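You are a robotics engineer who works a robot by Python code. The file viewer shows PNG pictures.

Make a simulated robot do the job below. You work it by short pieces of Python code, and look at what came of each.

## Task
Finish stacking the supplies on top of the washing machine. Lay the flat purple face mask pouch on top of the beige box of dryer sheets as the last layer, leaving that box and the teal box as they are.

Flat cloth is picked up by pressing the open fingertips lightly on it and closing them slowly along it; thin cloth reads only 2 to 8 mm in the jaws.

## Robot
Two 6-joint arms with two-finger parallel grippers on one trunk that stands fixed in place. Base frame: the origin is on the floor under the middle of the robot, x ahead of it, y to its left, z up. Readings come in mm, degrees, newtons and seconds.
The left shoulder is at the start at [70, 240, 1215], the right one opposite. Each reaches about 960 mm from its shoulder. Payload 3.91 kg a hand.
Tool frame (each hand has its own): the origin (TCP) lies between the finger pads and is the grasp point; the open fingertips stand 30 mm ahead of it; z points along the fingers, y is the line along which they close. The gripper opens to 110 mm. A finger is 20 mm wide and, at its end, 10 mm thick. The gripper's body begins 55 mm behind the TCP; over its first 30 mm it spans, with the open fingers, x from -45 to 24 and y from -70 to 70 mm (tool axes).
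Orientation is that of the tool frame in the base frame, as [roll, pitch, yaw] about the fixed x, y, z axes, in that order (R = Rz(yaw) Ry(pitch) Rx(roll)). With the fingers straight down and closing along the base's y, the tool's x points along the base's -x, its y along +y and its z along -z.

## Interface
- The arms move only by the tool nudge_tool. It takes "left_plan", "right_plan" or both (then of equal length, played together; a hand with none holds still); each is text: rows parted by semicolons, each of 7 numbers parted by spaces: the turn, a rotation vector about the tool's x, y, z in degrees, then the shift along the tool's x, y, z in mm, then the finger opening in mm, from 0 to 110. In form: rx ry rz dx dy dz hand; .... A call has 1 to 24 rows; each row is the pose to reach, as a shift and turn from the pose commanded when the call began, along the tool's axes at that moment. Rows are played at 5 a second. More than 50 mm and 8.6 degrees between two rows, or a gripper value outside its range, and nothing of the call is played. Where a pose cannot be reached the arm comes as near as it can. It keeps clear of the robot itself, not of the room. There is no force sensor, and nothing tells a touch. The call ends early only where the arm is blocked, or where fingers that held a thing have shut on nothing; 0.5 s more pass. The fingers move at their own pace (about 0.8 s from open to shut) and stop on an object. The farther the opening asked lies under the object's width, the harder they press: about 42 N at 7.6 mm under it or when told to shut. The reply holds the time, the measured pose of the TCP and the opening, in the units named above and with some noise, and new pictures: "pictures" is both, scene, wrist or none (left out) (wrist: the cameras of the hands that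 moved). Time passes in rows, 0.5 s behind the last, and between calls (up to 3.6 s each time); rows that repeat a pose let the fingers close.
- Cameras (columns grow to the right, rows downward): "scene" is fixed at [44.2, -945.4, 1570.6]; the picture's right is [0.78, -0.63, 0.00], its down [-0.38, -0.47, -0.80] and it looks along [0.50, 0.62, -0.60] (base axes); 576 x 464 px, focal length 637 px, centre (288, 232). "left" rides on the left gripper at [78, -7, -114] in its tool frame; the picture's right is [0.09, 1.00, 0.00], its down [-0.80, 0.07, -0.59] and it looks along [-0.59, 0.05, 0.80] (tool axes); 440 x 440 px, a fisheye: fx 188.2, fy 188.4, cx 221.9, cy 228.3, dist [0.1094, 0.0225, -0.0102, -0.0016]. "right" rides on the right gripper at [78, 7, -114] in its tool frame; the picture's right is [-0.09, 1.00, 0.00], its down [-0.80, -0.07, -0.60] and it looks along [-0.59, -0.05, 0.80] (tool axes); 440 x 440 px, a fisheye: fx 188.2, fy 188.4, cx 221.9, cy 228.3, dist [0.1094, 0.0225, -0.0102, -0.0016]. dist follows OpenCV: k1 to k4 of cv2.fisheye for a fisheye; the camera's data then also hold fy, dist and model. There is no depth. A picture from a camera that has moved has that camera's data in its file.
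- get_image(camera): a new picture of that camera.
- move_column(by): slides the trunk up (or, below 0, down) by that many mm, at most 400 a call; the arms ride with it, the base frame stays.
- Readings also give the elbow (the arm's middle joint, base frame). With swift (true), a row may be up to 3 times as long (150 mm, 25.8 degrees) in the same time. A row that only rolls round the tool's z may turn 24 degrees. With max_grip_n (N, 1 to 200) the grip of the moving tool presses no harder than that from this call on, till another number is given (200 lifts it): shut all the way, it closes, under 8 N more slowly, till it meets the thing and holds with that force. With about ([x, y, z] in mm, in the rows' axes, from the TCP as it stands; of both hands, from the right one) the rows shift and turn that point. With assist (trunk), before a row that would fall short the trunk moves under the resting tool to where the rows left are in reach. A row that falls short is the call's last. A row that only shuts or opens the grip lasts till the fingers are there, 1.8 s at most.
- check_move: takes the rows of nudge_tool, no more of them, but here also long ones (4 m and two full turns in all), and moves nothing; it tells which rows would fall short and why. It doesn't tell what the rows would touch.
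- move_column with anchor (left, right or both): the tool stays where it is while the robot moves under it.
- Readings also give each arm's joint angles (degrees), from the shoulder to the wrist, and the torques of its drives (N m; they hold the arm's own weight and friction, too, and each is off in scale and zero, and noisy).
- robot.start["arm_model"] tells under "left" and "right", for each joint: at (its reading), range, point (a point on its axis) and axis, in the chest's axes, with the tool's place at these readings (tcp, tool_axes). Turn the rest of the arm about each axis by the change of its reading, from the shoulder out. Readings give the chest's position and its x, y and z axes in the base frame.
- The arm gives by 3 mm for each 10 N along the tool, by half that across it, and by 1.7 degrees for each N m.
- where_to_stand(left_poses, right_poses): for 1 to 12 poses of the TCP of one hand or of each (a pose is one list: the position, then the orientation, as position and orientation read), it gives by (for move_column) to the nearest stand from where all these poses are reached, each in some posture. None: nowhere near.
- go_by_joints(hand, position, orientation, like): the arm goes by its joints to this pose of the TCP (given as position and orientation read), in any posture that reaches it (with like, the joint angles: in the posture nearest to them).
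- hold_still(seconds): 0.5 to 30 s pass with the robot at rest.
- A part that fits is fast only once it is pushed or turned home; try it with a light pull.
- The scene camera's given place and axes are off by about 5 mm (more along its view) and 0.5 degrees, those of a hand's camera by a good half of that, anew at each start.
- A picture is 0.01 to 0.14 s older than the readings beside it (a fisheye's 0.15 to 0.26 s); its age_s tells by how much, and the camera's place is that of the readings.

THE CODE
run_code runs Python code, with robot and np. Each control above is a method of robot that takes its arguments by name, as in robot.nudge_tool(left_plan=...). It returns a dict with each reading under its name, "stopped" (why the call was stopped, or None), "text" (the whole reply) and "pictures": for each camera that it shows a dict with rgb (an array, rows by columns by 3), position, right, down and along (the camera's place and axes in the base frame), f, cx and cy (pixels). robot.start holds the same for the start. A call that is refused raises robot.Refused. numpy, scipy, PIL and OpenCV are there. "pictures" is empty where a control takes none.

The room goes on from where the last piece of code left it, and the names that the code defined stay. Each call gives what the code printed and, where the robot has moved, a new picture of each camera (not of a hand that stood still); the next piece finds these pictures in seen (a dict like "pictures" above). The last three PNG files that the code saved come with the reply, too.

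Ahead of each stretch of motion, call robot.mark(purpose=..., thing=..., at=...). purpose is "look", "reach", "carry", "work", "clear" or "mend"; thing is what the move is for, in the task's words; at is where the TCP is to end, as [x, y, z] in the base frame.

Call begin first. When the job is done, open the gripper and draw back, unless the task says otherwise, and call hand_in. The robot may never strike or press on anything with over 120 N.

Request:
begin()

```text
The code runs in /workdir/runs/start0.
time: 0.0
left_position: [358.8, 238.3, 754.2]
left_orientation: [-180.0, 0.3, -180.0]
left_grip_width: 109.9
left_joint angles: [-9.7, 0.8, 0.0, 125.1, 1.1, -114.9, 0.6]
left_joint torques: [4.21, 0.51, 0.13, 9.22, -0.04, 0.1, 0.08]
left_elbow: [21.2, 244.6, 806.2]
right_position: [408.9, -516.8, 1217.2]
right_orientation: [180.0, -0.1, -179.8]
right_grip_width: 110.0
right_joint angles: [10.6, 115.5, 0.0, 110.8, 117.2, -91.1, 18.6]
right_joint torques: [8.32, 19.02, 1.15, -4.23, -0.22, 0.1, -0.04]
right_elbow: [54.9, -611.1, 1390.9]
trunk travel left (down, up): [-710.0, 230.0]
chest position: [4.7, -5.2, 1216.1]
chest axes: [[1.0, 0.0001, -0.004], [-0.0001, 1.0, 0.0046], [0.004, -0.0046, 1.0]]
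at 0 s; pictures: scene, right, left
```

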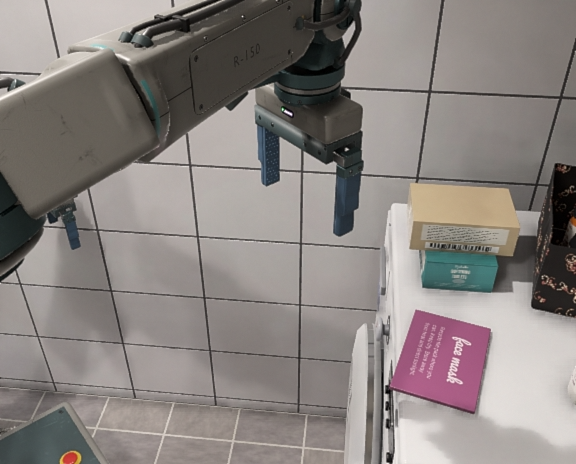

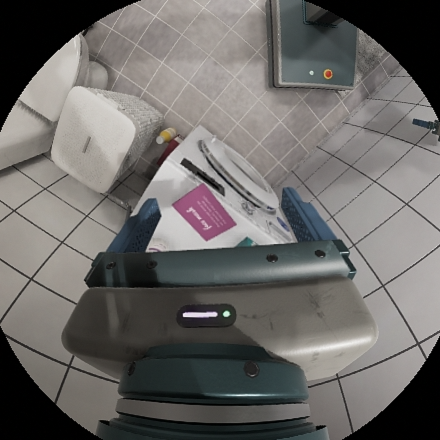

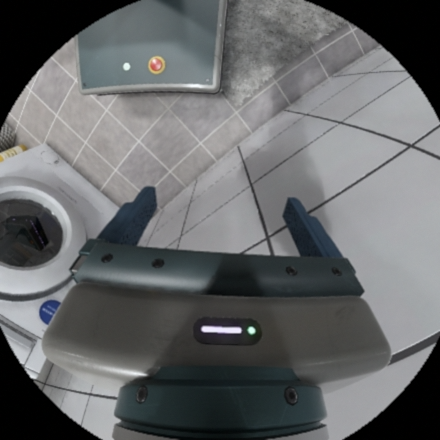

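```python
from PIL import Image
import cv2, json
S=robot.start
print(S.keys())
for k,p in S['pictures'].items():
    print(k,{a:(b if a!='rgb' else b.shape) for a,b in p.items()})
print(S['arm_model'])
def up(p,box,s,name):
    im=Image.fromarray(p['rgb']).crop(box); im=im.resize((im.width*s,im.height*s),Image.BICUBIC); im.save(name)
P0=S['pictures']
up(P0['scene'],(340,150,576,464),4,'a.png')
up(P0['right'],(130,120,310,270),6,'b.png')
```

```text
dict_keys(['stopped', 'text', 'time', 'left_position', 'left_orientation', 'left_grip_width', 'left_joint angles', 'left_joint torques', 'left_elbow', 'right_position', 'right_orientation', 'right_grip_width', 'right_joint angles', 'right_joint torques', 'right_elbow', 'trunk travel left (down, up)', 'chest position', 'chest axes', 'pictures', 'arm_model'])
scene {'position': array([  44.2, -945.4, 1570.6]), 'right': array([ 0.7766, -0.6299,  0.    ]), 'down': array([-0.3804, -0.469 , -0.7971]), 'along': array([ 0.5021,  0.6191, -0.6038]), 'f': 637.4, 'cx': 288.0, 'cy': 232.0, 'age_s': 0.086, 'rgb': (464, 576, 3)}
right {'position': array([ 329.2, -510.7, 1328.4]), 'right': array([ 8.480e-02,  9.964e-01, -3.000e-04]), 'down': array([ 0.8017, -0.068 ,  0.5939]), 'along': array([ 0.5917, -0.0506, -0.8046]), 'f': 188.2, 'cx': 221.9, 'cy': 228.3, 'fy': 188.4, 'dist': array([ 0.1094,  0.0225, -0.0102, -0.0016]), 'model': 'fisheye', 'age_s': 0.237, 'rgb': (440, 440, 3)}
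left {'position': array([278.6, 232. , 868.1]), 'right': array([-8.86e-02,  9.96e-01,  7.00e-04]), 'down': array([0.7995, 0.0706, 0.5965]), 'along': array([ 0.594 ,  0.0534, -0.8026]), 'f': 188.2, 'cx': 221.9, 'cy': 228.3, 'fy': 188.4, 'dist': array([ 0.1094,  0.0225, -0.0102, -0.0016]), 'model': 'fisheye', 'age_s': 0.181, 'rgb': (440, 440, 3)}
{'left': {'at': [-9.71, 0.77, 0.0, 125.09, 1.08, -114.93, 0.58], 'range': [[-66.0, 170.0], [-23.0, 147.0], [0.0, 0.0], [2.0, 144.0], [-164.0, 164.0], [-115.0, 115.0], [-172.0, 172.0]], 'point': [[65.2, 171.4, -1.9], [65.2, 245.6, -2.3], [44.9, 246.7, -123.6], [17.4, 249.2, -410.0], [129.9, 248.7, -378.2], [350.7, 247.3, -272.4], [351.3, 246.8, -327.4]], 'axis': [[0.0, -1.0, 0.0046], [0.9863, -0.0008, -0.1647], [0.0, 0.0, 0.0], [-0.0022, -1.0, -0.0087], [-0.9017, 0.0058, -0.4323], [-0.0104, -0.9999, 0.0083], [-0.0119, 0.0084, 0.9999]], 'slides': [False, False, False, False, False, False, False], 'tcp': [352.9, 245.7, -462.4], 'tool_axes': [[-0.9999, 0.0001, -0.0119], [0.0002, 1.0, -0.0084], [0.0119, -0.0084, -0.9999]]}, 'right': {'at': [10.58, 115.49, 0.0, 110.84, 117.17, -91.12, 18.62], 'range': [[-66.0, 170.0], [-23.0, 147.0], [0.0, 0.0], [2.0, 144.0], [-164.0, 164.0], [-115.0, 115.0], [-172.0, 172.0]], 'point': [[65.2, -160.2, -0.4], [65.2, -234.4, -0.1], [55.2, -345.2, 52.4], [51.7, -603.7, 178.7], [166.3, -583.5, 190.7], [398.0, -504.9, 196.4], [398.4, -505.3, 141.4]], 'axis': [[0.0, -1.0, 0.0046], [-0.9823, -0.0008, -0.1876], [0.0, 0.0, 0.0], [-0.1693, 0.4344, 0.8847], [0.9467, 0.3212, 0.0235], [0.3211, -0.947, 0.0103], [0.007, -0.0085, -0.9999]], 'slides': [False, False, False, False, False, False, False], 'tcp': [399.3, -506.5, 6.5], 'tool_axes': [[-1.0, -0.0019, -0.007], [-0.0018, 1.0, -0.0086], [0.007, -0.0085, -0.9999]]}}
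at 0 s; pictures: a.png, b.png
```

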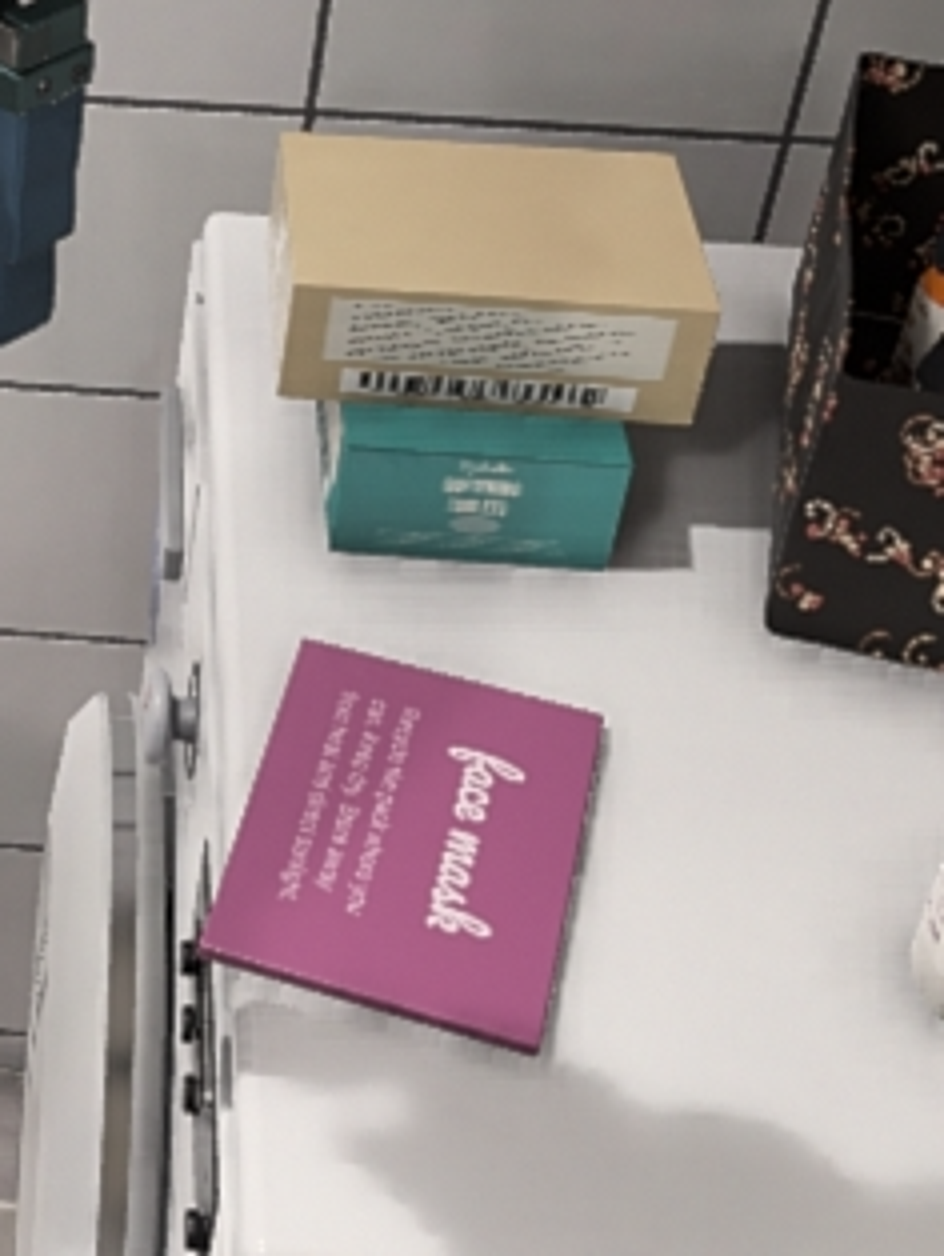

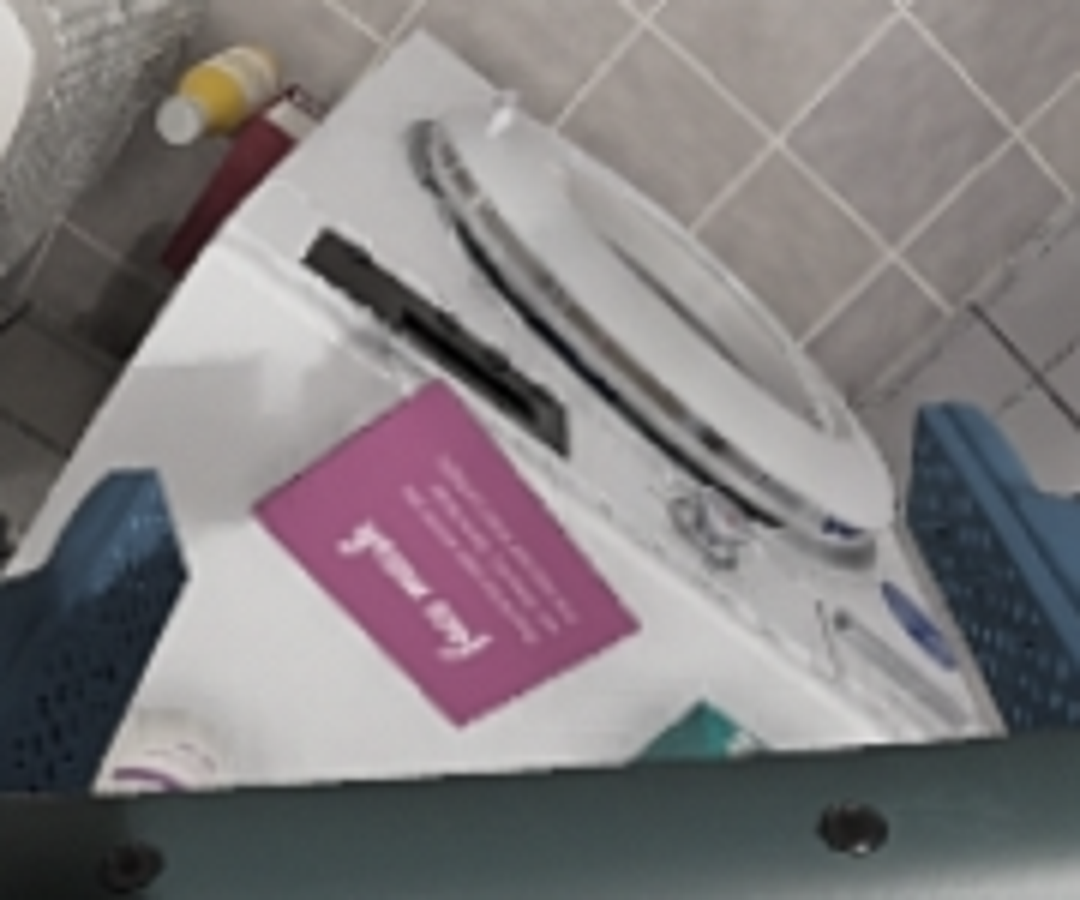

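```python
from scipy.spatial.transform import Rotation as Rot
np.set_printoptions(precision=1,suppress=True)
def ray(p,u,v):
    if p.get('model')=='fisheye':
        x=(u-p['cx'])/p['f']; y=(v-p['cy'])/p['fy']; td=np.hypot(x,y); k=p['dist']; t=td
        for i in range(30):
            t-= (t*(1+k[0]*t**2+k[1]*t**4+k[2]*t**6+k[3]*t**8)-td)/(1+3*k[0]*t**2+5*k[1]*t**4+7*k[2]*t**6+9*k[3]*t**8)
        d=np.array([x/td*np.sin(t),y/td*np.sin(t),np.cos(t)])
    else:
        d=np.array([(u-p['cx'])/p['f'],(v-p['cy'])/p['f'],1.])
    d=d[0]*p['right']+d[1]*p['down']+d[2]*p['along']
    return np.array(p['position'],float),d/np.linalg.norm(d)
def proj(p,X):
    d=np.array(X,float)-p['position']; c=np.array([d@p['right'],d@p['down'],d@p['along']])
    if p.get('model')=='fisheye':
        r=np.hypot(c[0],c[1]); t=np.arctan2(r,c[2]); k=p['dist']; td=t*(1+k[0]*t**2+k[1]*t**4+k[2]*t**6+k[3]*t**8)
        return np.array([p['cx']+p['f']*td*c[0]/r,p['cy']+p['fy']*td*c[1]/r])
    return np.array([p['cx']+p['f']*c[0]/c[2],p['cy']+p['f']*c[1]/c[2]])
def tri(rs):
    A=np.zeros((3,3));b=np.zeros(3)
    for o,d in rs:
        M=np.eye(3)-np.outer(d,d);A+=M;b+=M@o
    X=np.linalg.solve(A,b)
    return X,[round(float(np.linalg.norm(np.cross(X-o,d))),1) for o,d in rs]
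def onz(r,z):
    o,d=r; return o+d*(z-o[2])/d[2]
sa=lambda x,y:(340+x/4-.5,150+y/4-.5)
rb=lambda x,y:(130+x/6-.5,120+y/6-.5)
pts={'A':((303,639),(640,628)),'B':((604,716),(460,727)),'C':((540,1045),(252,510)),'D':((198,945),(440,378)),'teal':((331,550),(703,700))}
for k,(a,b) in pts.items():
    print(k,tri([ray(P0['scene'],*sa(*a)),ray(P0['right'],*rb(*b))]))
up(P0['left'],(0,120,160,400),5,'a.png')
up(P0['right'],(0,0,440,440),3,'b.png')
up(P0['scene'],(0,0,576,464),2,'c.png')
```

```text
A (array([ 672.1, -495.5,  848.3]), [1.7, 1.7])
B (array([ 732. , -598.2,  847.2]), [1.7, 1.7])
C (array([ 583.3, -681.6,  851.3]), [1.9, 1.9])
D (array([ 522.9, -579.4,  853.6]), [1.5, 1.5])
teal (array([ 728.8, -461.9,  841. ]), [1.4, 1.4])
at 0 s; pictures: a.png, b.png, c.png
```

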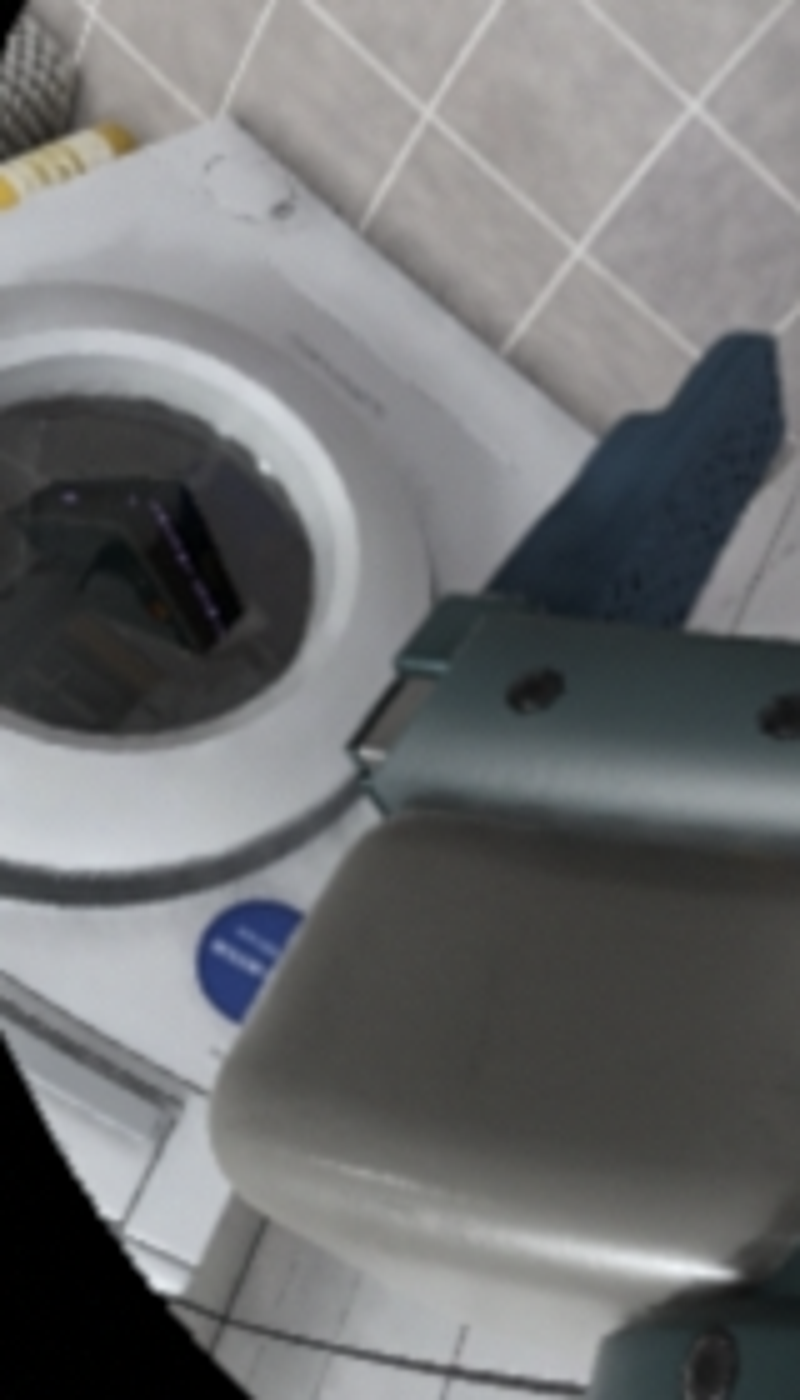

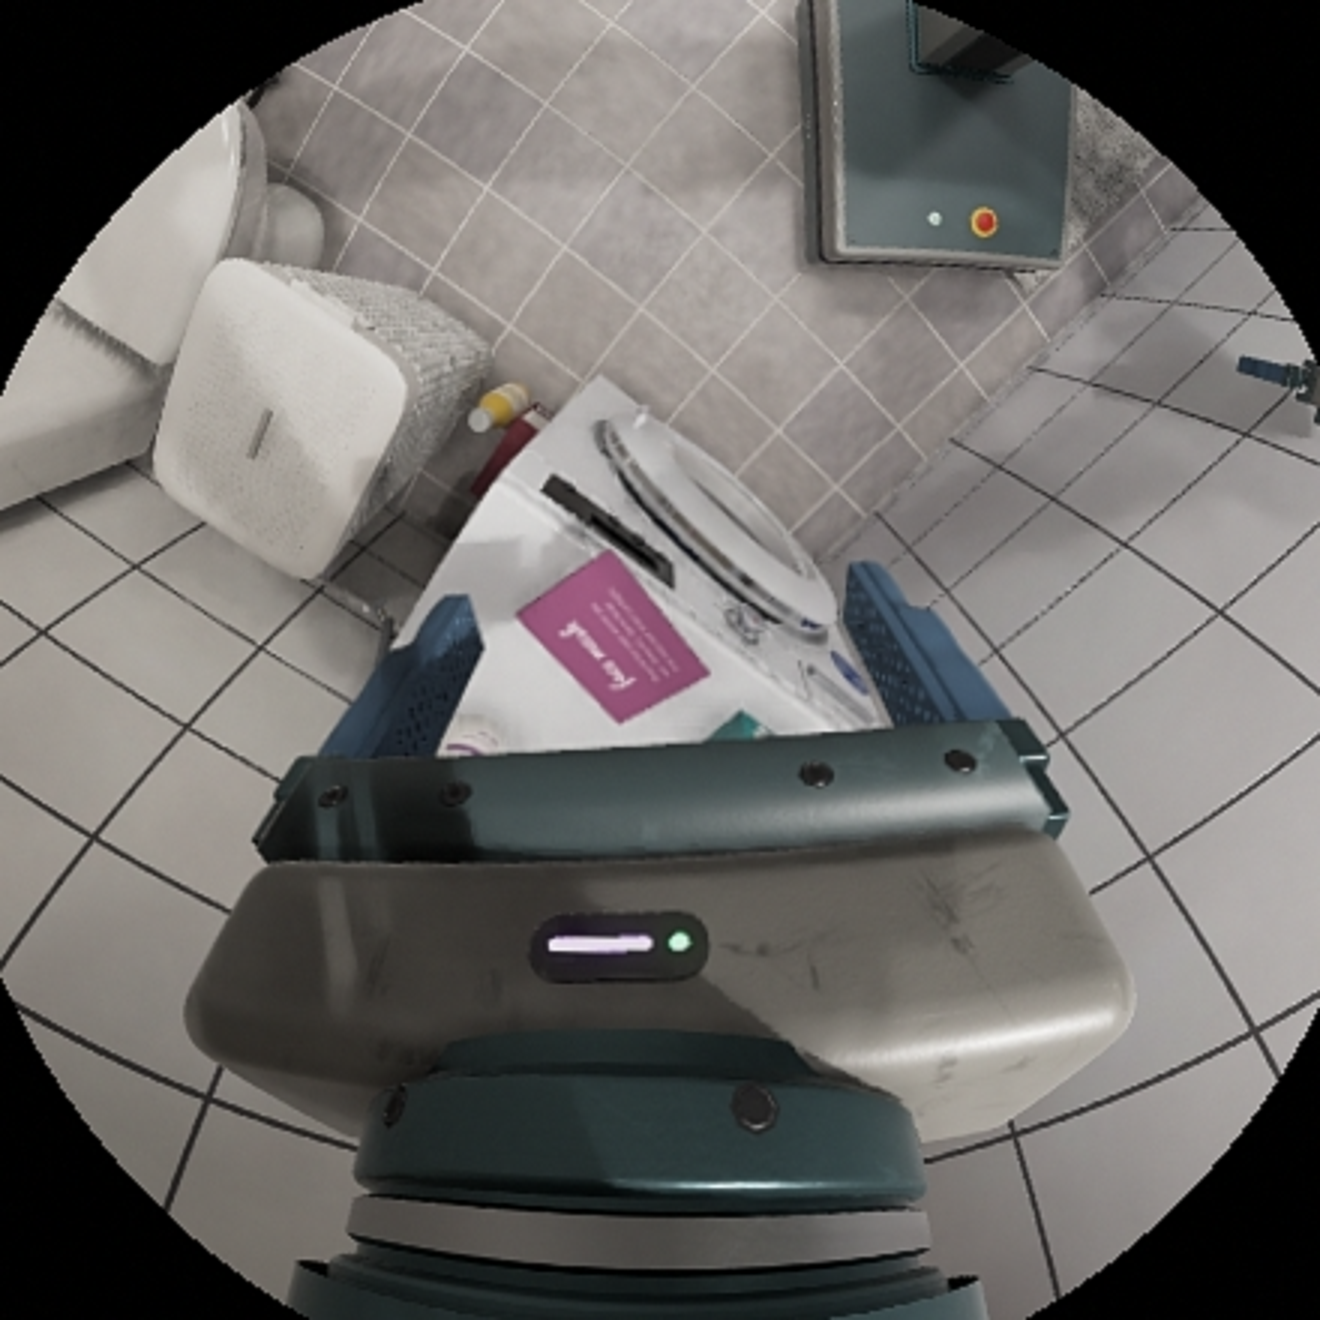

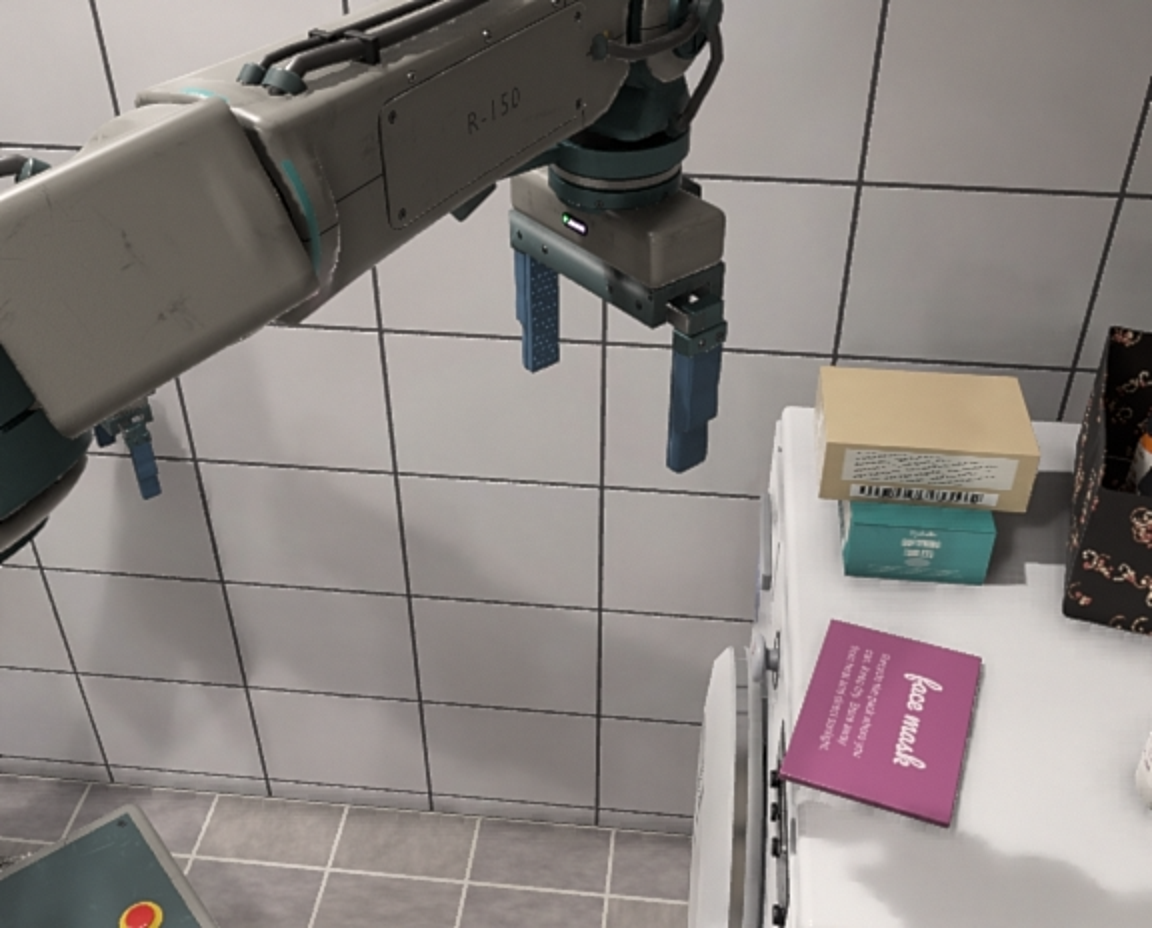

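```python
def avg(cam,n=6):
    ims=[];
    for i in range(n):
        r=robot.get_image(camera=cam); p=r['pictures'][cam]; ims.append(p['rgb'].astype(float))
    p=dict(p); p['rgb']=np.mean(ims,0).round().astype(np.uint8); return p
Sc=avg('scene'); R0=avg('right'); L0=avg('left')
def upg(p,box,s,name,step=10,gam=1):
    from PIL import ImageDraw
    a=(255*(p['rgb']/255.)**gam).astype(np.uint8)
    im=Image.fromarray(a).crop(box); im=im.resize((im.width*s,im.height*s),Image.BICUBIC)
    im.save(name)
upg(Sc,(370,170,540,310),7,'a.png',gam=1.5)
upg(Sc,(360,300,510,464),7,'b.png',gam=2)
upg(R0,(130,120,310,270),6,'c.png',gam=2.5)
print(R0['position'],Sc['position'])
```

```text
[ 329.2 -510.7 1328.4] [  44.2 -945.4 1570.6]
at 0 s; pictures: a.png, b.png, c.png
```

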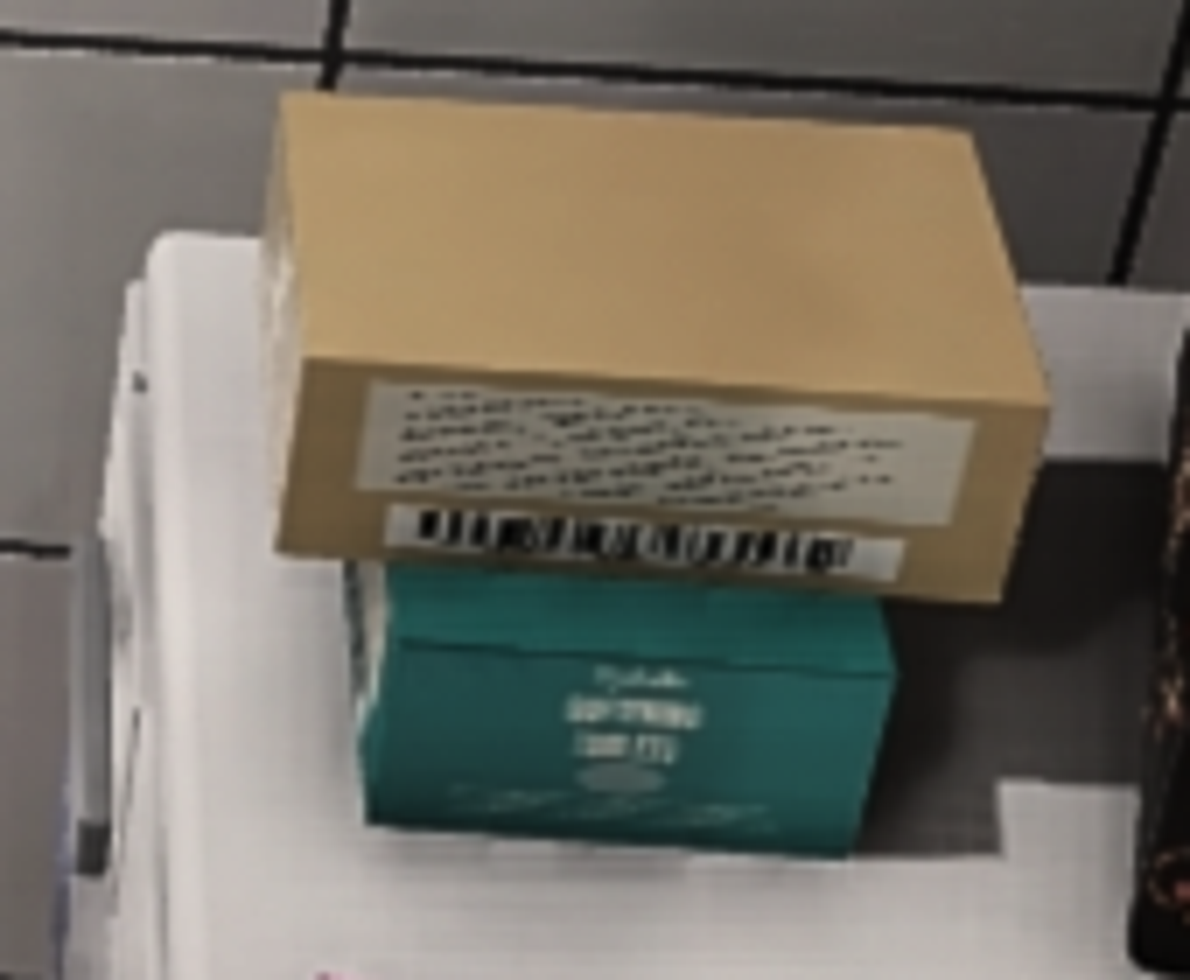

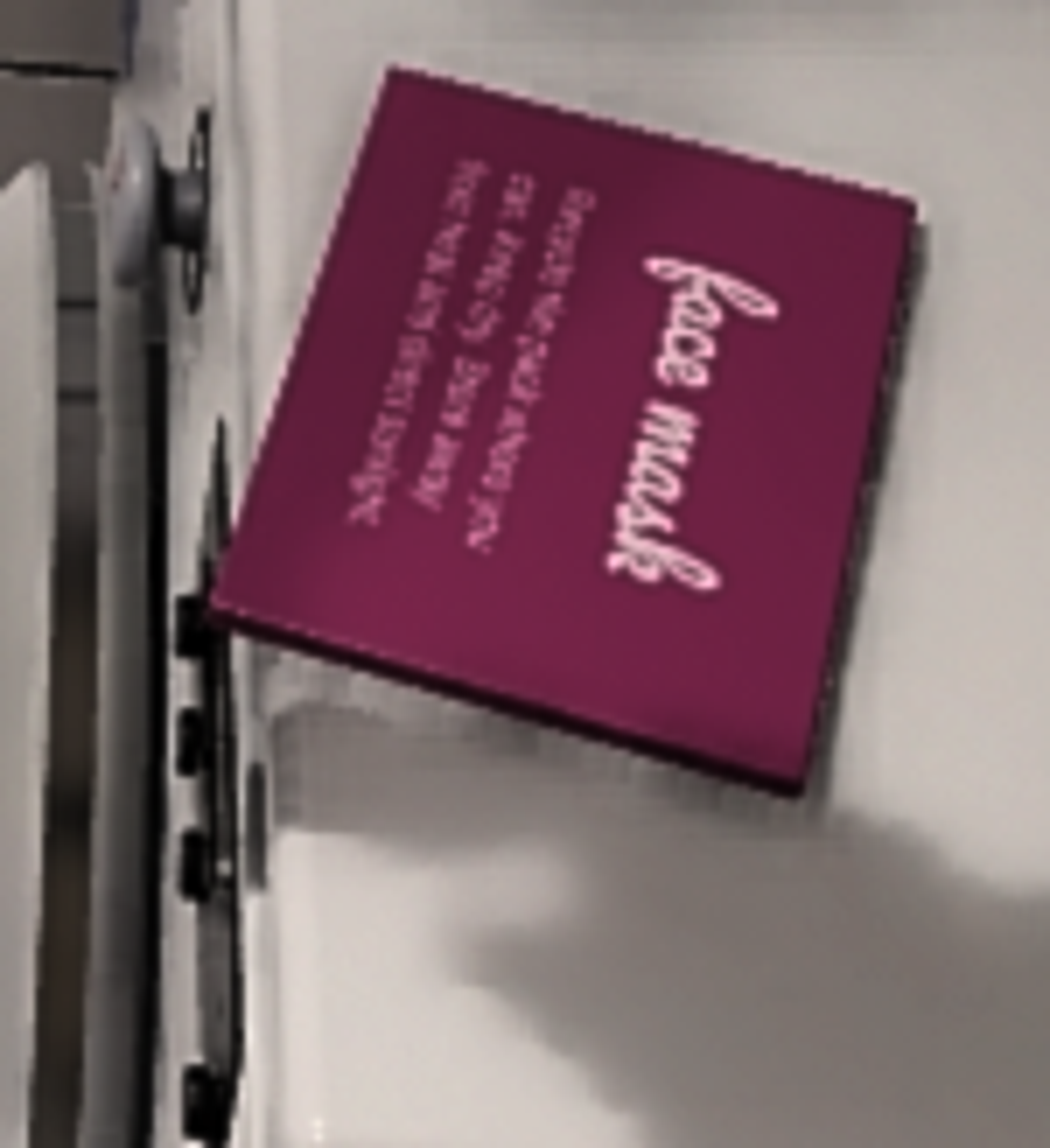

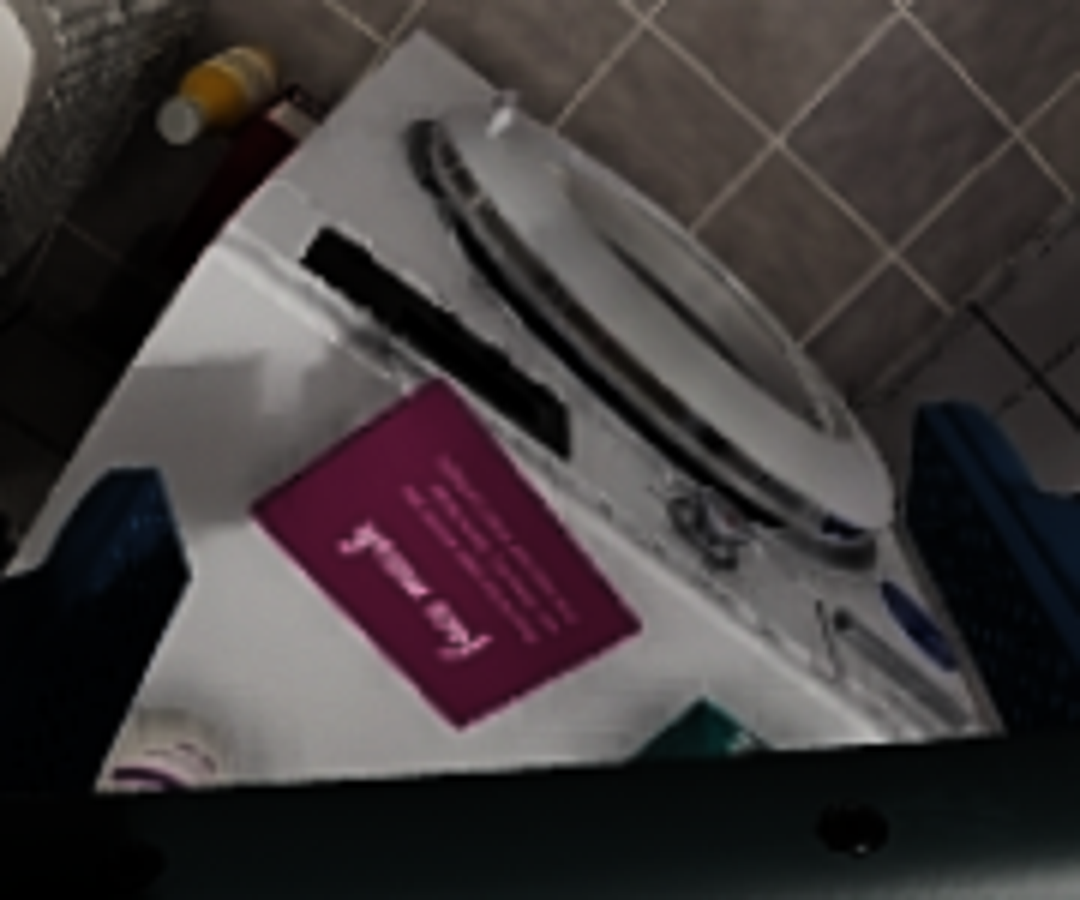

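```python
s1=lambda x,y:ray(Sc,370+x/7-.5,170+y/7-.5)
s2=lambda x,y:ray(Sc,360+x/7-.5,300+y/7-.5)
r1=lambda x,y:ray(R0,*rb(x,y))
for zt in (850,856):
    Q=[onz(s2(*p),zt) for p in [(388,66),(918,203),(803,778),(210,600)]]
    print(zt,Q,[np.linalg.norm(Q[i]-Q[i-1]) for i in range(4)])
    Q=[onz(r1(*p),zt) for p in [(642,628),(460,729),(250,511),(440,377)]]
    print(zt,Q,[np.linalg.norm(Q[i]-Q[i-1]) for i in range(4)])
zt=844
print('edge scene',[onz(r,zt) for r in [s1(160,240),s1(175,900),s2(245,100),s2(290,1100)]])
print('edge right',[onz(r1(*p),zt) for p in [(215,245),(335,335),(600,520),(860,730)]])
print('teal bottom',onz(s1(365,824),zt),onz(s1(852,857),zt))
def vert(r,P):
    o,d=r; t=((P[:2]-o[:2])@d[:2])/(d[:2]@d[:2]); return o+t*d
print('teal top',vert(s1(896,678),onz(s1(852,857),zt)))
print('pouch thickness',vert(s2(800,798),onz(s2(803,778),850)),vert(s2(500,712),onz(s2(502,690),850)))
for zb in (900,905,910,915):
    a=onz(s1(277,551),zb);b=onz(s1(1001,603),zb)
    h1=vert(s1(304,357),a);h2=vert(s1(1049,407),b)
    zz=(h1[2]+h2[2])/2
    T=[onz(s1(*p),zz) for p in [(282,92),(968,130),(1049,407),(304,357)]]
    print(zb,a,b,h1,h2,'\n  ',T,np.mean(T,0),[np.linalg.norm(T[i]-T[i-1]).round() for i in range(4)])
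print('knob',tri([s2(135,200),r1(722,515)]))
```

```text
850 [array([ 673. , -495.5,  850. ]), array([ 731.9, -599.4,  850. ]), array([ 586.4, -680.9,  850. ]), array([ 528.3, -577.5,  850. ])] [np.float64(166.37153105552719), np.float64(119.47130106830987), np.float64(166.79481117290842), np.float64(118.57113572661858)]
850 [array([ 668.9, -494.1,  850. ]), array([ 729. , -597.5,  850. ]), array([ 582.3, -682.3,  850. ]), array([ 522.4, -579.2,  850. ])] [np.float64(169.4778660284678), np.float64(119.52913591598342), np.float64(169.44623070928026), np.float64(119.2713691723055)]
856 [array([ 667.8, -499.2,  856. ]), array([ 726.2, -602.3,  856. ]), array([ 581.8, -683.1,  856. ]), array([ 524.2, -580.6,  856. ])] [np.float64(164.9862560259225), np.float64(118.47653586374442), np.float64(165.40601174598984), np.float64(117.58386565395726)]
856 [array([ 664.7, -494.3,  856. ]), array([ 723.9, -596.4,  856. ]), array([ 579.1, -680.2,  856. ]), array([ 519.9, -578.3,  856. ])] [np.float64(167.35230750804396), np.float64(118.03002467957903), np.float64(167.32106895289297), np.float64(117.77549079639861)]
edge scene [array([ 869.9, -259.4,  844. ]), array([ 671.3, -452.9,  844. ]), array([ 644.2, -478.5,  844. ]), array([ 459.5, -664.4,  844. ])]
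edge right [array([ 451.9, -670.5,  844. ]), array([ 499.6, -624.7,  844. ]), array([ 606.5, -511.9,  844. ]), array([ 754.8, -371.7,  844. ])]
teal bottom [ 726.7 -463.3  844. ] [ 808.5 -544.8  844. ]
teal top [ 808.2 -544.4  900. ]
pouch thickness [ 586.6 -681.3  844. ] [ 557.3 -630.3  843.3]
900 [ 731.8 -421.5  900. ] [ 850.5 -543.2  900. ] [ 731.6 -421.3  957.8] [ 849.9 -542.1  957.7] 
   [array([ 812.9, -340.4,  957.7]), array([ 933.2, -460.5,  957.7]), array([ 849.9, -542.2,  957.7]), array([ 731.7, -421.2,  957.7])] [ 831.9 -441.1  957.7] [np.float64(115.0), np.float64(170.0), np.float64(117.0), np.float64(169.0)]
905 [ 726.7 -425.4  905. ] [ 844.5 -546.2  905. ] [ 726.5 -425.2  962.3] [ 843.9 -545.1  962.2] 
   [array([ 807.2, -345. ,  962.3]), array([ 926.5, -464.1,  962.3]), array([ 843.9, -545.2,  962.3]), array([ 726.6, -425.1,  962.3])] [ 826.  -444.9  962.3] [np.float64(114.0), np.float64(169.0), np.float64(116.0), np.float64(168.0)]
910 [ 721.6 -429.3  910. ] [ 838.5 -549.2  910. ] [ 721.4 -429.1  966.9] [ 837.9 -548.2  966.8] 
   [array([ 801.5, -349.5,  966.9]), array([ 919.9, -467.8,  966.9]), array([ 837.9, -548.2,  966.9]), array([ 721.4, -429. ,  966.9])] [ 820.2 -448.6  966.9] [np.float64(113.0), np.float64(167.0), np.float64(115.0), np.float64(167.0)]
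915 [ 716.5 -433.3  915. ] [ 832.4 -552.2  915. ] [ 716.3 -433.   971.5] [ 831.9 -551.2  971.4] 
   [array([ 795.8, -354. ,  971.4]), array([ 913.3, -471.4,  971.4]), array([ 831.9, -551.2,  971.4]), array([ 716.3, -433. ,  971.4])] [ 814.3 -452.4  971.4] [np.float64(112.0), np.float64(166.0), np.float64(114.0), np.float64(165.0)]
knob (array([ 647.7, -444.6,  780.3]), [2.4, 2.4])
at 0 s; pictures: none, as the robot has not moved
```

```python
from scipy.optimize import least_squares
U=np.array([1,1,0])/2**.5; V=np.array([1,-1,0])/2**.5; Z=np.array([0,0,1.])
W=lambda u,v,z:u*U+v*V+z*Z
uvz=lambda X:np.array([np.dot(X,U),np.dot(X,V),X[2]])
M=S['arm_model']['right']
def fk(q,ch=np.array(S['chest position']),ax=np.array(S['chest axes'])):
    R=np.eye(3);t=np.zeros(3);pts=[]
    for i in range(7):
        a=np.array(M['axis'][i]);p=np.array(M['point'][i]); pts.append(R@p+t)
        if np.linalg.norm(a)<.5: continue
        Ri=Rot.from_rotvec(a/np.linalg.norm(a)*np.radians(q[i]-M['at'][i])).as_matrix()
        t=R@(p-Ri@p)+t;R=R@Ri
    A=ax.T
    return A@(R@np.array(M['tcp'])+t)+ch, A@R@np.array(M['tool_axes']).T,[A@p+ch for p in pts]
print(fk(M['at'])[:2])
idx=[0,1,3,4,5,6];lo=np.array(M['range'])[idx,0];hi=np.array(M['range'])[idx,1]
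def ik(P,R,q0,dz=0):
    def f(x):
        q=np.zeros(7);q[idx]=x;p,r,_=fk(q);return np.r_[p+dz*Z-P,300*Rot.from_matrix(r@R.T).as_rotvec()]
    s=least_squares(f,np.clip(np.array(q0)[idx],lo+.1,hi-.1),bounds=(lo,hi));q=np.zeros(7);q[idx]=s.x
    return q,np.linalg.norm(s.fun)
def allik(P,R,dz=0):
    out=[];rng=np.random.default_rng(0)
    for i in range(25):
        q0=np.zeros(7);q0[idx]=rng.uniform(lo,hi);q,e=ik(P,R,q0,dz)
        if e<1 and not any(np.abs(q-o).max()<2 for o in out): out.append(q)
    return out
def ori(head,pitch,side=1):
    h=np.radians(head);p=np.radians(pitch)
    z=np.array([np.cos(h)*np.cos(p),np.sin(h)*np.cos(p),-np.sin(p)]);x=side*np.array([np.sin(h),-np.cos(h),0]);return np.c_[x,np.cross(z,x),z]
for name,P,h,p in [('drag60',W(15,830,876),-45,60),('drag90',W(15,850,880),-45,90),('drag45',W(15,830,876),-45,45),('pick',W(-25,745,847),-60,0),('pick45',W(-25,745,847),-45,0),('pick15',W(-35,745,847),-15,0),('place',W(204,835,962),-45,0),('place0',W(190,835,962),0,0)]:
  for side in (1,):
    print(name,side,P)
    for q in allik(P,ori(h,p,side)): print('   ',q,'elbow',fk(q)[2][3])
```

```text
(array([ 404.1, -511.7, 1218.7]), array([[-1., -0.,  0.],
       [-0.,  1., -0.],
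       [-0., -0., -1.]]))
drag60 1 [ 597.5 -576.3  876. ]
    [  18.7   40.8    0.    92.8 -160.    89.3  133.1] elbow [ 188.2 -507.4  926.9]
    [ 18.6  40.8   0.   92.8  20.  -89.3 -46.9] elbow [ 188.1 -507.6  927. ]
    [ -60.1  139.2    0.    92.8 -117.4   23.2 -153.4] elbow [ 349.  -507.4 1352.1]
    [-60.1 139.2   0.   92.8  62.6 -23.2  26.6] elbow [ 349.  -507.4 1352.1]
drag90 1 [ 611.6 -590.4  880. ]
    [  36.9   38.5    0.    68.  -148.3  108.8  120.7] elbow [ 278.7 -494.8  970. ]
    [  36.9   38.5    0.    68.    31.7 -108.8  -59.3] elbow [ 278.6 -494.9  970.1]
drag45 1 [ 597.5 -576.3  876. ]
    [ 12.3  39.6   0.   98.1   7.3 -78.3 -41.7] elbow [ 156.6 -501.2  910.4]
    [ -62.9  140.4    0.    98.1 -149.9   37.8 -120.9] elbow [ 360.1 -501.1 1340.9]
    [-62.9 140.4   0.   98.1  30.1 -37.8  59.1] elbow [ 360.1 -501.1 1340.9]
pick 1 [ 509.1 -544.5  847. ]
    [ -5.4  22.8   0.  100.8 -65.  -64.3  -5.1] elbow [  54.2 -398.6  836.5]
pick45 1 [ 509.1 -544.5  847. ]
    [-11.9  29.9   0.  104.  -60.6 -51.9  -0.4] elbow [  16.2 -443.8  862.6]
pick15 1 [ 502.  -551.5  847. ]
    [-23.8  48.1   0.  102.3 -75.3 -28.6  33.6] elbow [ -22.5 -544.7  956. ]
    [ -23.8   48.1    0.   102.2  104.6   28.6 -146.4] elbow [ -22.4 -544.7  956. ]
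place 1 [ 734.7 -446.2  962. ]
    [ 24.5   9.1   0.   85.9 -61.4 -47.9 -28.1] elbow [ 256.2 -304.6  854.7]
    [ 24.5   9.1   0.   85.8 118.5  47.9 151.9] elbow [ 256.3 -304.6  854.7]
place0 1 [ 724.8 -456.1  962. ]
    [  15.6   30.4    0.    90.5 -150.4   16.    90.9] elbow [ 184.  -447.4  879.5]
    [ 15.6  30.5   0.   90.5  29.6 -16.  -89.1] elbow [ 184.  -447.5  879.5]
at 0 s; pictures: none, as the robot has not moved
```

```python
def onu(r,u):
    o,d=r; return o+d*(u-o@U)/(d@U)
print('slab corner',uvz(onz(s1(160,232),844)),'panel corner',uvz(onu(s1(128,282),432)),uvz(onu(s1(147,262),432)))
print('bottle',uvz(onz(ray(Sc,571,395),844)),uvz(onz(r1(150,720),844)),'basket',uvz(onz(ray(Sc,531.5,308),844)))
Pc=np.array([[671,-495,850],[730.5,-598.5,850],[584.4,-681.6,850],[525.4,-578.3,850]])
hd=-60.5; sdir=np.array([np.cos(np.radians(hd)),np.sin(np.radians(hd)),0]); ldir=np.cross(Z,sdir)
mid=(Pc[1]+Pc[2])/2
Rp=ori(hd,72)
tip=mid+22*sdir; tip[2]=844+5
Ppush=tip-30*Rp[:,2]
Phov=Ppush-85*Rp[:,2]
for P in (Phov,Ppush,Ppush-50*sdir):
    print(P,ik(P,Rp,[20,40,0,90,20,-90,-45]))
qh,_=ik(Phov,Rp,[20,40,0,90,20,-90,-45])
q0=np.array(M['at'])
for t in np.linspace(0,1,9):
    p,r,pp=fk(q0+(qh-q0)*t); print(uvz(p),r[:,2].round(2).tolist(),'elbow',pp[3])
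eul=lambda R:Rot.from_matrix(R).as_euler('xyz',degrees=True)
print(robot.where_to_stand(right_poses=[list(Phov)+list(eul(Rp)),list(Ppush)+list(eul(Rp)),list(W(-15,742,847))+list(eul(ori(hd,0))),list(W(204,835,962))+list(eul(ori(-45,0)))])['text'])
```

```text
slab corner [435.8 798.7 844. ] panel corner [432.  790.9 828.5] [432.  795.7 835.9]
bottle [ -20.7 1037.   844. ] [ -44.9 1054.   844. ] basket [ 153.8 1016.5  844. ]
[ 650.8 -628.3  958.4] (array([  42.8,   38.1,    0. ,   70.8,   16.9, -104.1,  -47.4]), np.float64(1.9038256926395882e-13))
[ 663.7 -651.1  877.5] (array([ 41.3,  36.3,   0. ,  59.8,  15.4, -91.9, -49.4]), np.float64(3.8278487773467193e-13))
[ 639.1 -607.6  877.5] (array([ 34.4,  36.1,   0. ,  72.4,  17.4, -97.6, -43.7]), np.float64(3.696952556676281e-12))
[ -76.1  647.5 1218.7] [0.0, -0.0, -1.0] elbow [  57.2 -609.7 1391.8]
[ -93.9  706.7 1207.8] [0.14, -0.04, -0.99] elbow [  61.1 -634.1 1327.9]
[-109.5  761.  1188.3] [0.24, -0.08, -0.97] elbow [  74.9 -647.3 1262.6]
[-119.6  808.9 1159.4] [0.3, -0.13, -0.94] elbow [  98.1 -648.9 1199.1]
[-120.3  848.8 1122.1] [0.33, -0.17, -0.93] elbow [ 129.9 -638.8 1140. ]
[-108.3  879.4 1079.1] [0.32, -0.2, -0.93] elbow [ 168.6 -617.4 1087.8]
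[ -81.5  899.3 1034.3] [0.28, -0.23, -0.93] elbow [ 212.1 -585.2 1044.8]
[-39.7 907.8 992.5] [0.22, -0.25, -0.94] elbow [ 258.1 -543.2 1012.4]
[ 15.9 904.4 958.4] [0.15, -0.27, -0.95] elbow [ 303.9 -492.6  991.5]
by: -100.0
at 0 s; pictures: scene
```

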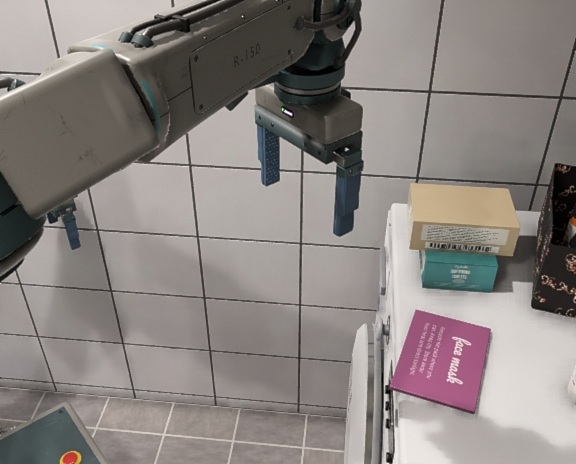

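```python
for nm,P,R in [('hov',Phov,Rp),('push',Ppush,Rp),('pick',W(-15,742,847),ori(hd,0)),('prepick',W(-3,700,847),ori(hd,0)),('pick45',W(-15,742,847),ori(-45,0)),('prepick45',W(-15,700,847),ori(-45,0)),('place',W(204,835,962),ori(-45,0)),('above',W(204,835,1000),ori(-45,0)),('retr',W(204,740,962),ori(-45,0))]:
    print(nm,robot.where_to_stand(right_poses=[list(P)+list(eul(R))])['text'],ik(P,R,[0,25,0,100,-50,-60,-10]))
```

```text
hov by: 0.0 (array([  42.8,   38.1,    0. ,   70.8,   16.9, -104.1,  -47.4]), np.float64(4.801922323652272e-13))
push by: -100.0 (array([ 41.3,  36.3,   0. ,  59.8,  15.4, -91.9, -49.4]), np.float64(5.914263544465457e-13))
pick by: 0.0 (array([ -4.4,  21. ,   0. , 100.5, -66.4, -64.4,  -6. ]), np.float64(6.393482441124533e-13))
prepick by: 0.0 (array([ -7.2,  15.9,   0. , 105. , -70.7, -64.8,  -8. ]), np.float64(2.240196755802625e-13))
pick45 by: 0.0 (array([-11. ,  28.1,   0. , 104. , -61.3, -51.6,  -1.8]), np.float64(8.150460410010738e-13))
prepick45 by: 0.0 (array([-15.2,  25.1,   0. , 109.2, -64.1, -53. ,  -2.9]), np.float64(2.999459907815528e-13))
place by: 0.0 (array([ 24.5,   9.1,   0. ,  85.9, -61.4, -47.9, -28.1]), np.float64(3.7598385411321576e-13))
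above by: 0.0 (array([ 26.4,   9.6,   0. ,  89.3, -56.9, -50.3, -34.4]), np.float64(2.406270173318135e-13))
retr by: 0.0 (array([ 15.6,   0.8,   0. ,  99.9, -66. , -50.5, -33.9]), np.float64(5.862077301722299e-13))
at 0 s; pictures: scene
```

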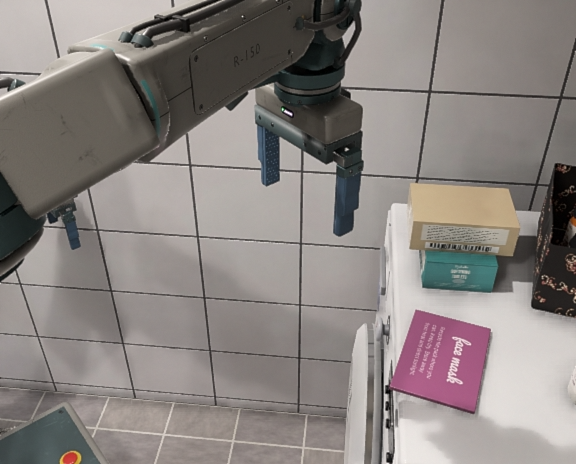

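```python
for pit in (55,60,65,68,70,72,75,80):
    R=ori(hd,pit);out=[]
    for s,z in ((22,849),(15,846),(0,846),(-40,846)):
        t=mid+s*sdir;t[2]=z
        out.append(robot.where_to_stand(right_poses=[list(t-30*R[:,2])+list(eul(R))])['by'])
    print(pit,out)
```

```text
55 [-100.0, -100.0, -100.0, 0.0]
60 [-100.0, -100.0, -100.0, 0.0]
65 [-100.0, -100.0, -100.0, 0.0]
68 [-100.0, -100.0, -100.0, -100.0]
70 [-100.0, -100.0, -100.0, -100.0]
72 [-100.0, -100.0, -100.0, -100.0]
75 [-100.0, -100.0, -100.0, -100.0]
80 [-100.0, -100.0, -100.0, -100.0]
at 0 s; pictures: scene
```

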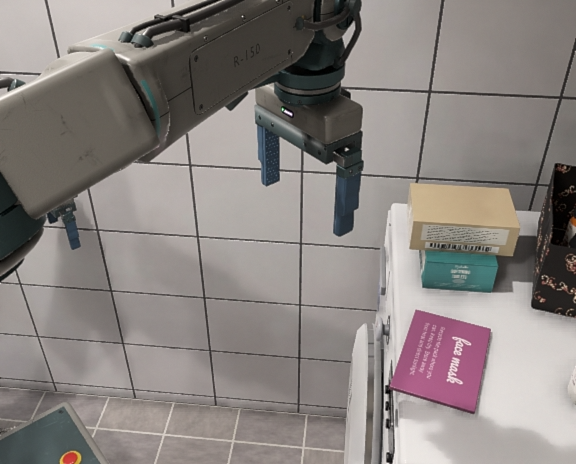

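```python
cur={'P':np.array(S['right_position'],float),'R':Rot.from_euler('xyz',S['right_orientation'],degrees=True).as_matrix()}
def rows(poses,base=None):
    b=base or cur;out=[]
    for P,R,g in poses:
        rv=Rot.from_matrix(b['R'].T@R).as_rotvec(degrees=True);d=b['R'].T@(P-b['P'])
        out.append(' '.join('%.2f'%x for x in [*rv,*d,g]))
    return '; '.join(out)
print(robot.check_move(right_plan=rows([(Phov,Rp,0),(Ppush,Rp,0)]))['text'])
print(robot.check_move(right_plan=rows([(Phov,Rp,0)]))['text'])
```

```text
right hand would fall short: row 2 (row 2: joint 1 at its end (1 is at the shoulder); short by 32.0 mm and 0.0 degrees; another posture of the arm reaches the last pose; with assist the robot looks for a place from which the rows are in reach)
every row is in reach
at 0 s; pictures: scene
```

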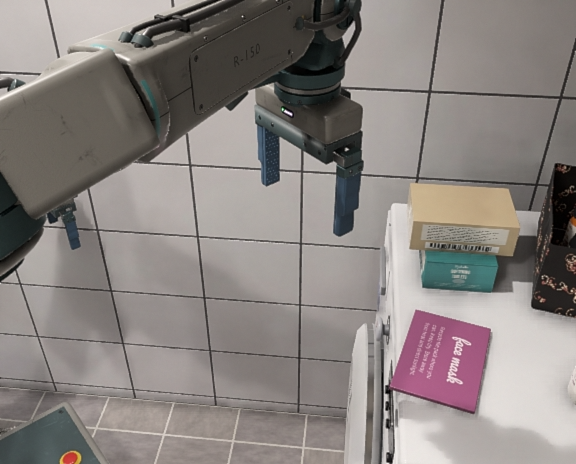

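```python
Phov=Ppush-100*Rp[:,2]
qh,e=ik(Phov,Rp,[20,40,0,90,20,-90,-45]);print(qh,e)
robot.mark(purpose='reach',thing='purple face mask pouch',at=[float(x) for x in Ppush])
r=robot.go_by_joints(hand='right',position=[float(x) for x in Phov],orientation=[float(x) for x in eul(Rp)],like=[float(x) for x in qh])
print(r['text']);print(Phov,eul(Rp))
cur={'P':Phov.copy(),'R':Rp.copy()}
R1=avg('right');Sc1=avg('scene')
upg(R1,(60,40,380,300),4,'a.png',gam=1.5)
```

```text
[  43.4   38.3    0.    72.4   17.1 -106.1  -47.2] 5.157339942210283e-13
time: 4.3
left_position: [358.8, 238.2, 754.2]
left_orientation: [179.9, 0.3, -180.0]
left_grip_width: 109.9
left_joint angles: [-9.7, 0.7, 0.0, 125.2, 0.9, -115.0, 0.5]
left_joint torques: [4.44, 0.21, -0.23, 9.02, -0.06, 0.05, 0.03]
left_elbow: [21.2, 244.6, 806.2]
right_position: [647.3, -623.5, 973.0]
right_orientation: [-162.1, 0.2, -150.7]
right_grip_width: 110.0
right_joint angles: [42.7, 38.7, 0.0, 74.5, 17.8, -107.2, -46.2]
right_joint torques: [21.38, 12.84, 1.12, 6.09, -0.37, 0.23, -0.02]
right_elbow: [299.9, -496.8, 995.7]
trunk travel left (down, up): [-710.0, 230.0]
chest position: [5.2, -5.3, 1215.9]
chest axes: [[1.0, 0.0002, -0.0044], [-0.0002, 1.0, 0.0047], [0.0044, -0.0047, 1.0]]
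[ 648.5 -624.2  972.6] [-162.     0.  -150.5]
at 4 s; pictures: scene, right, a.png
```

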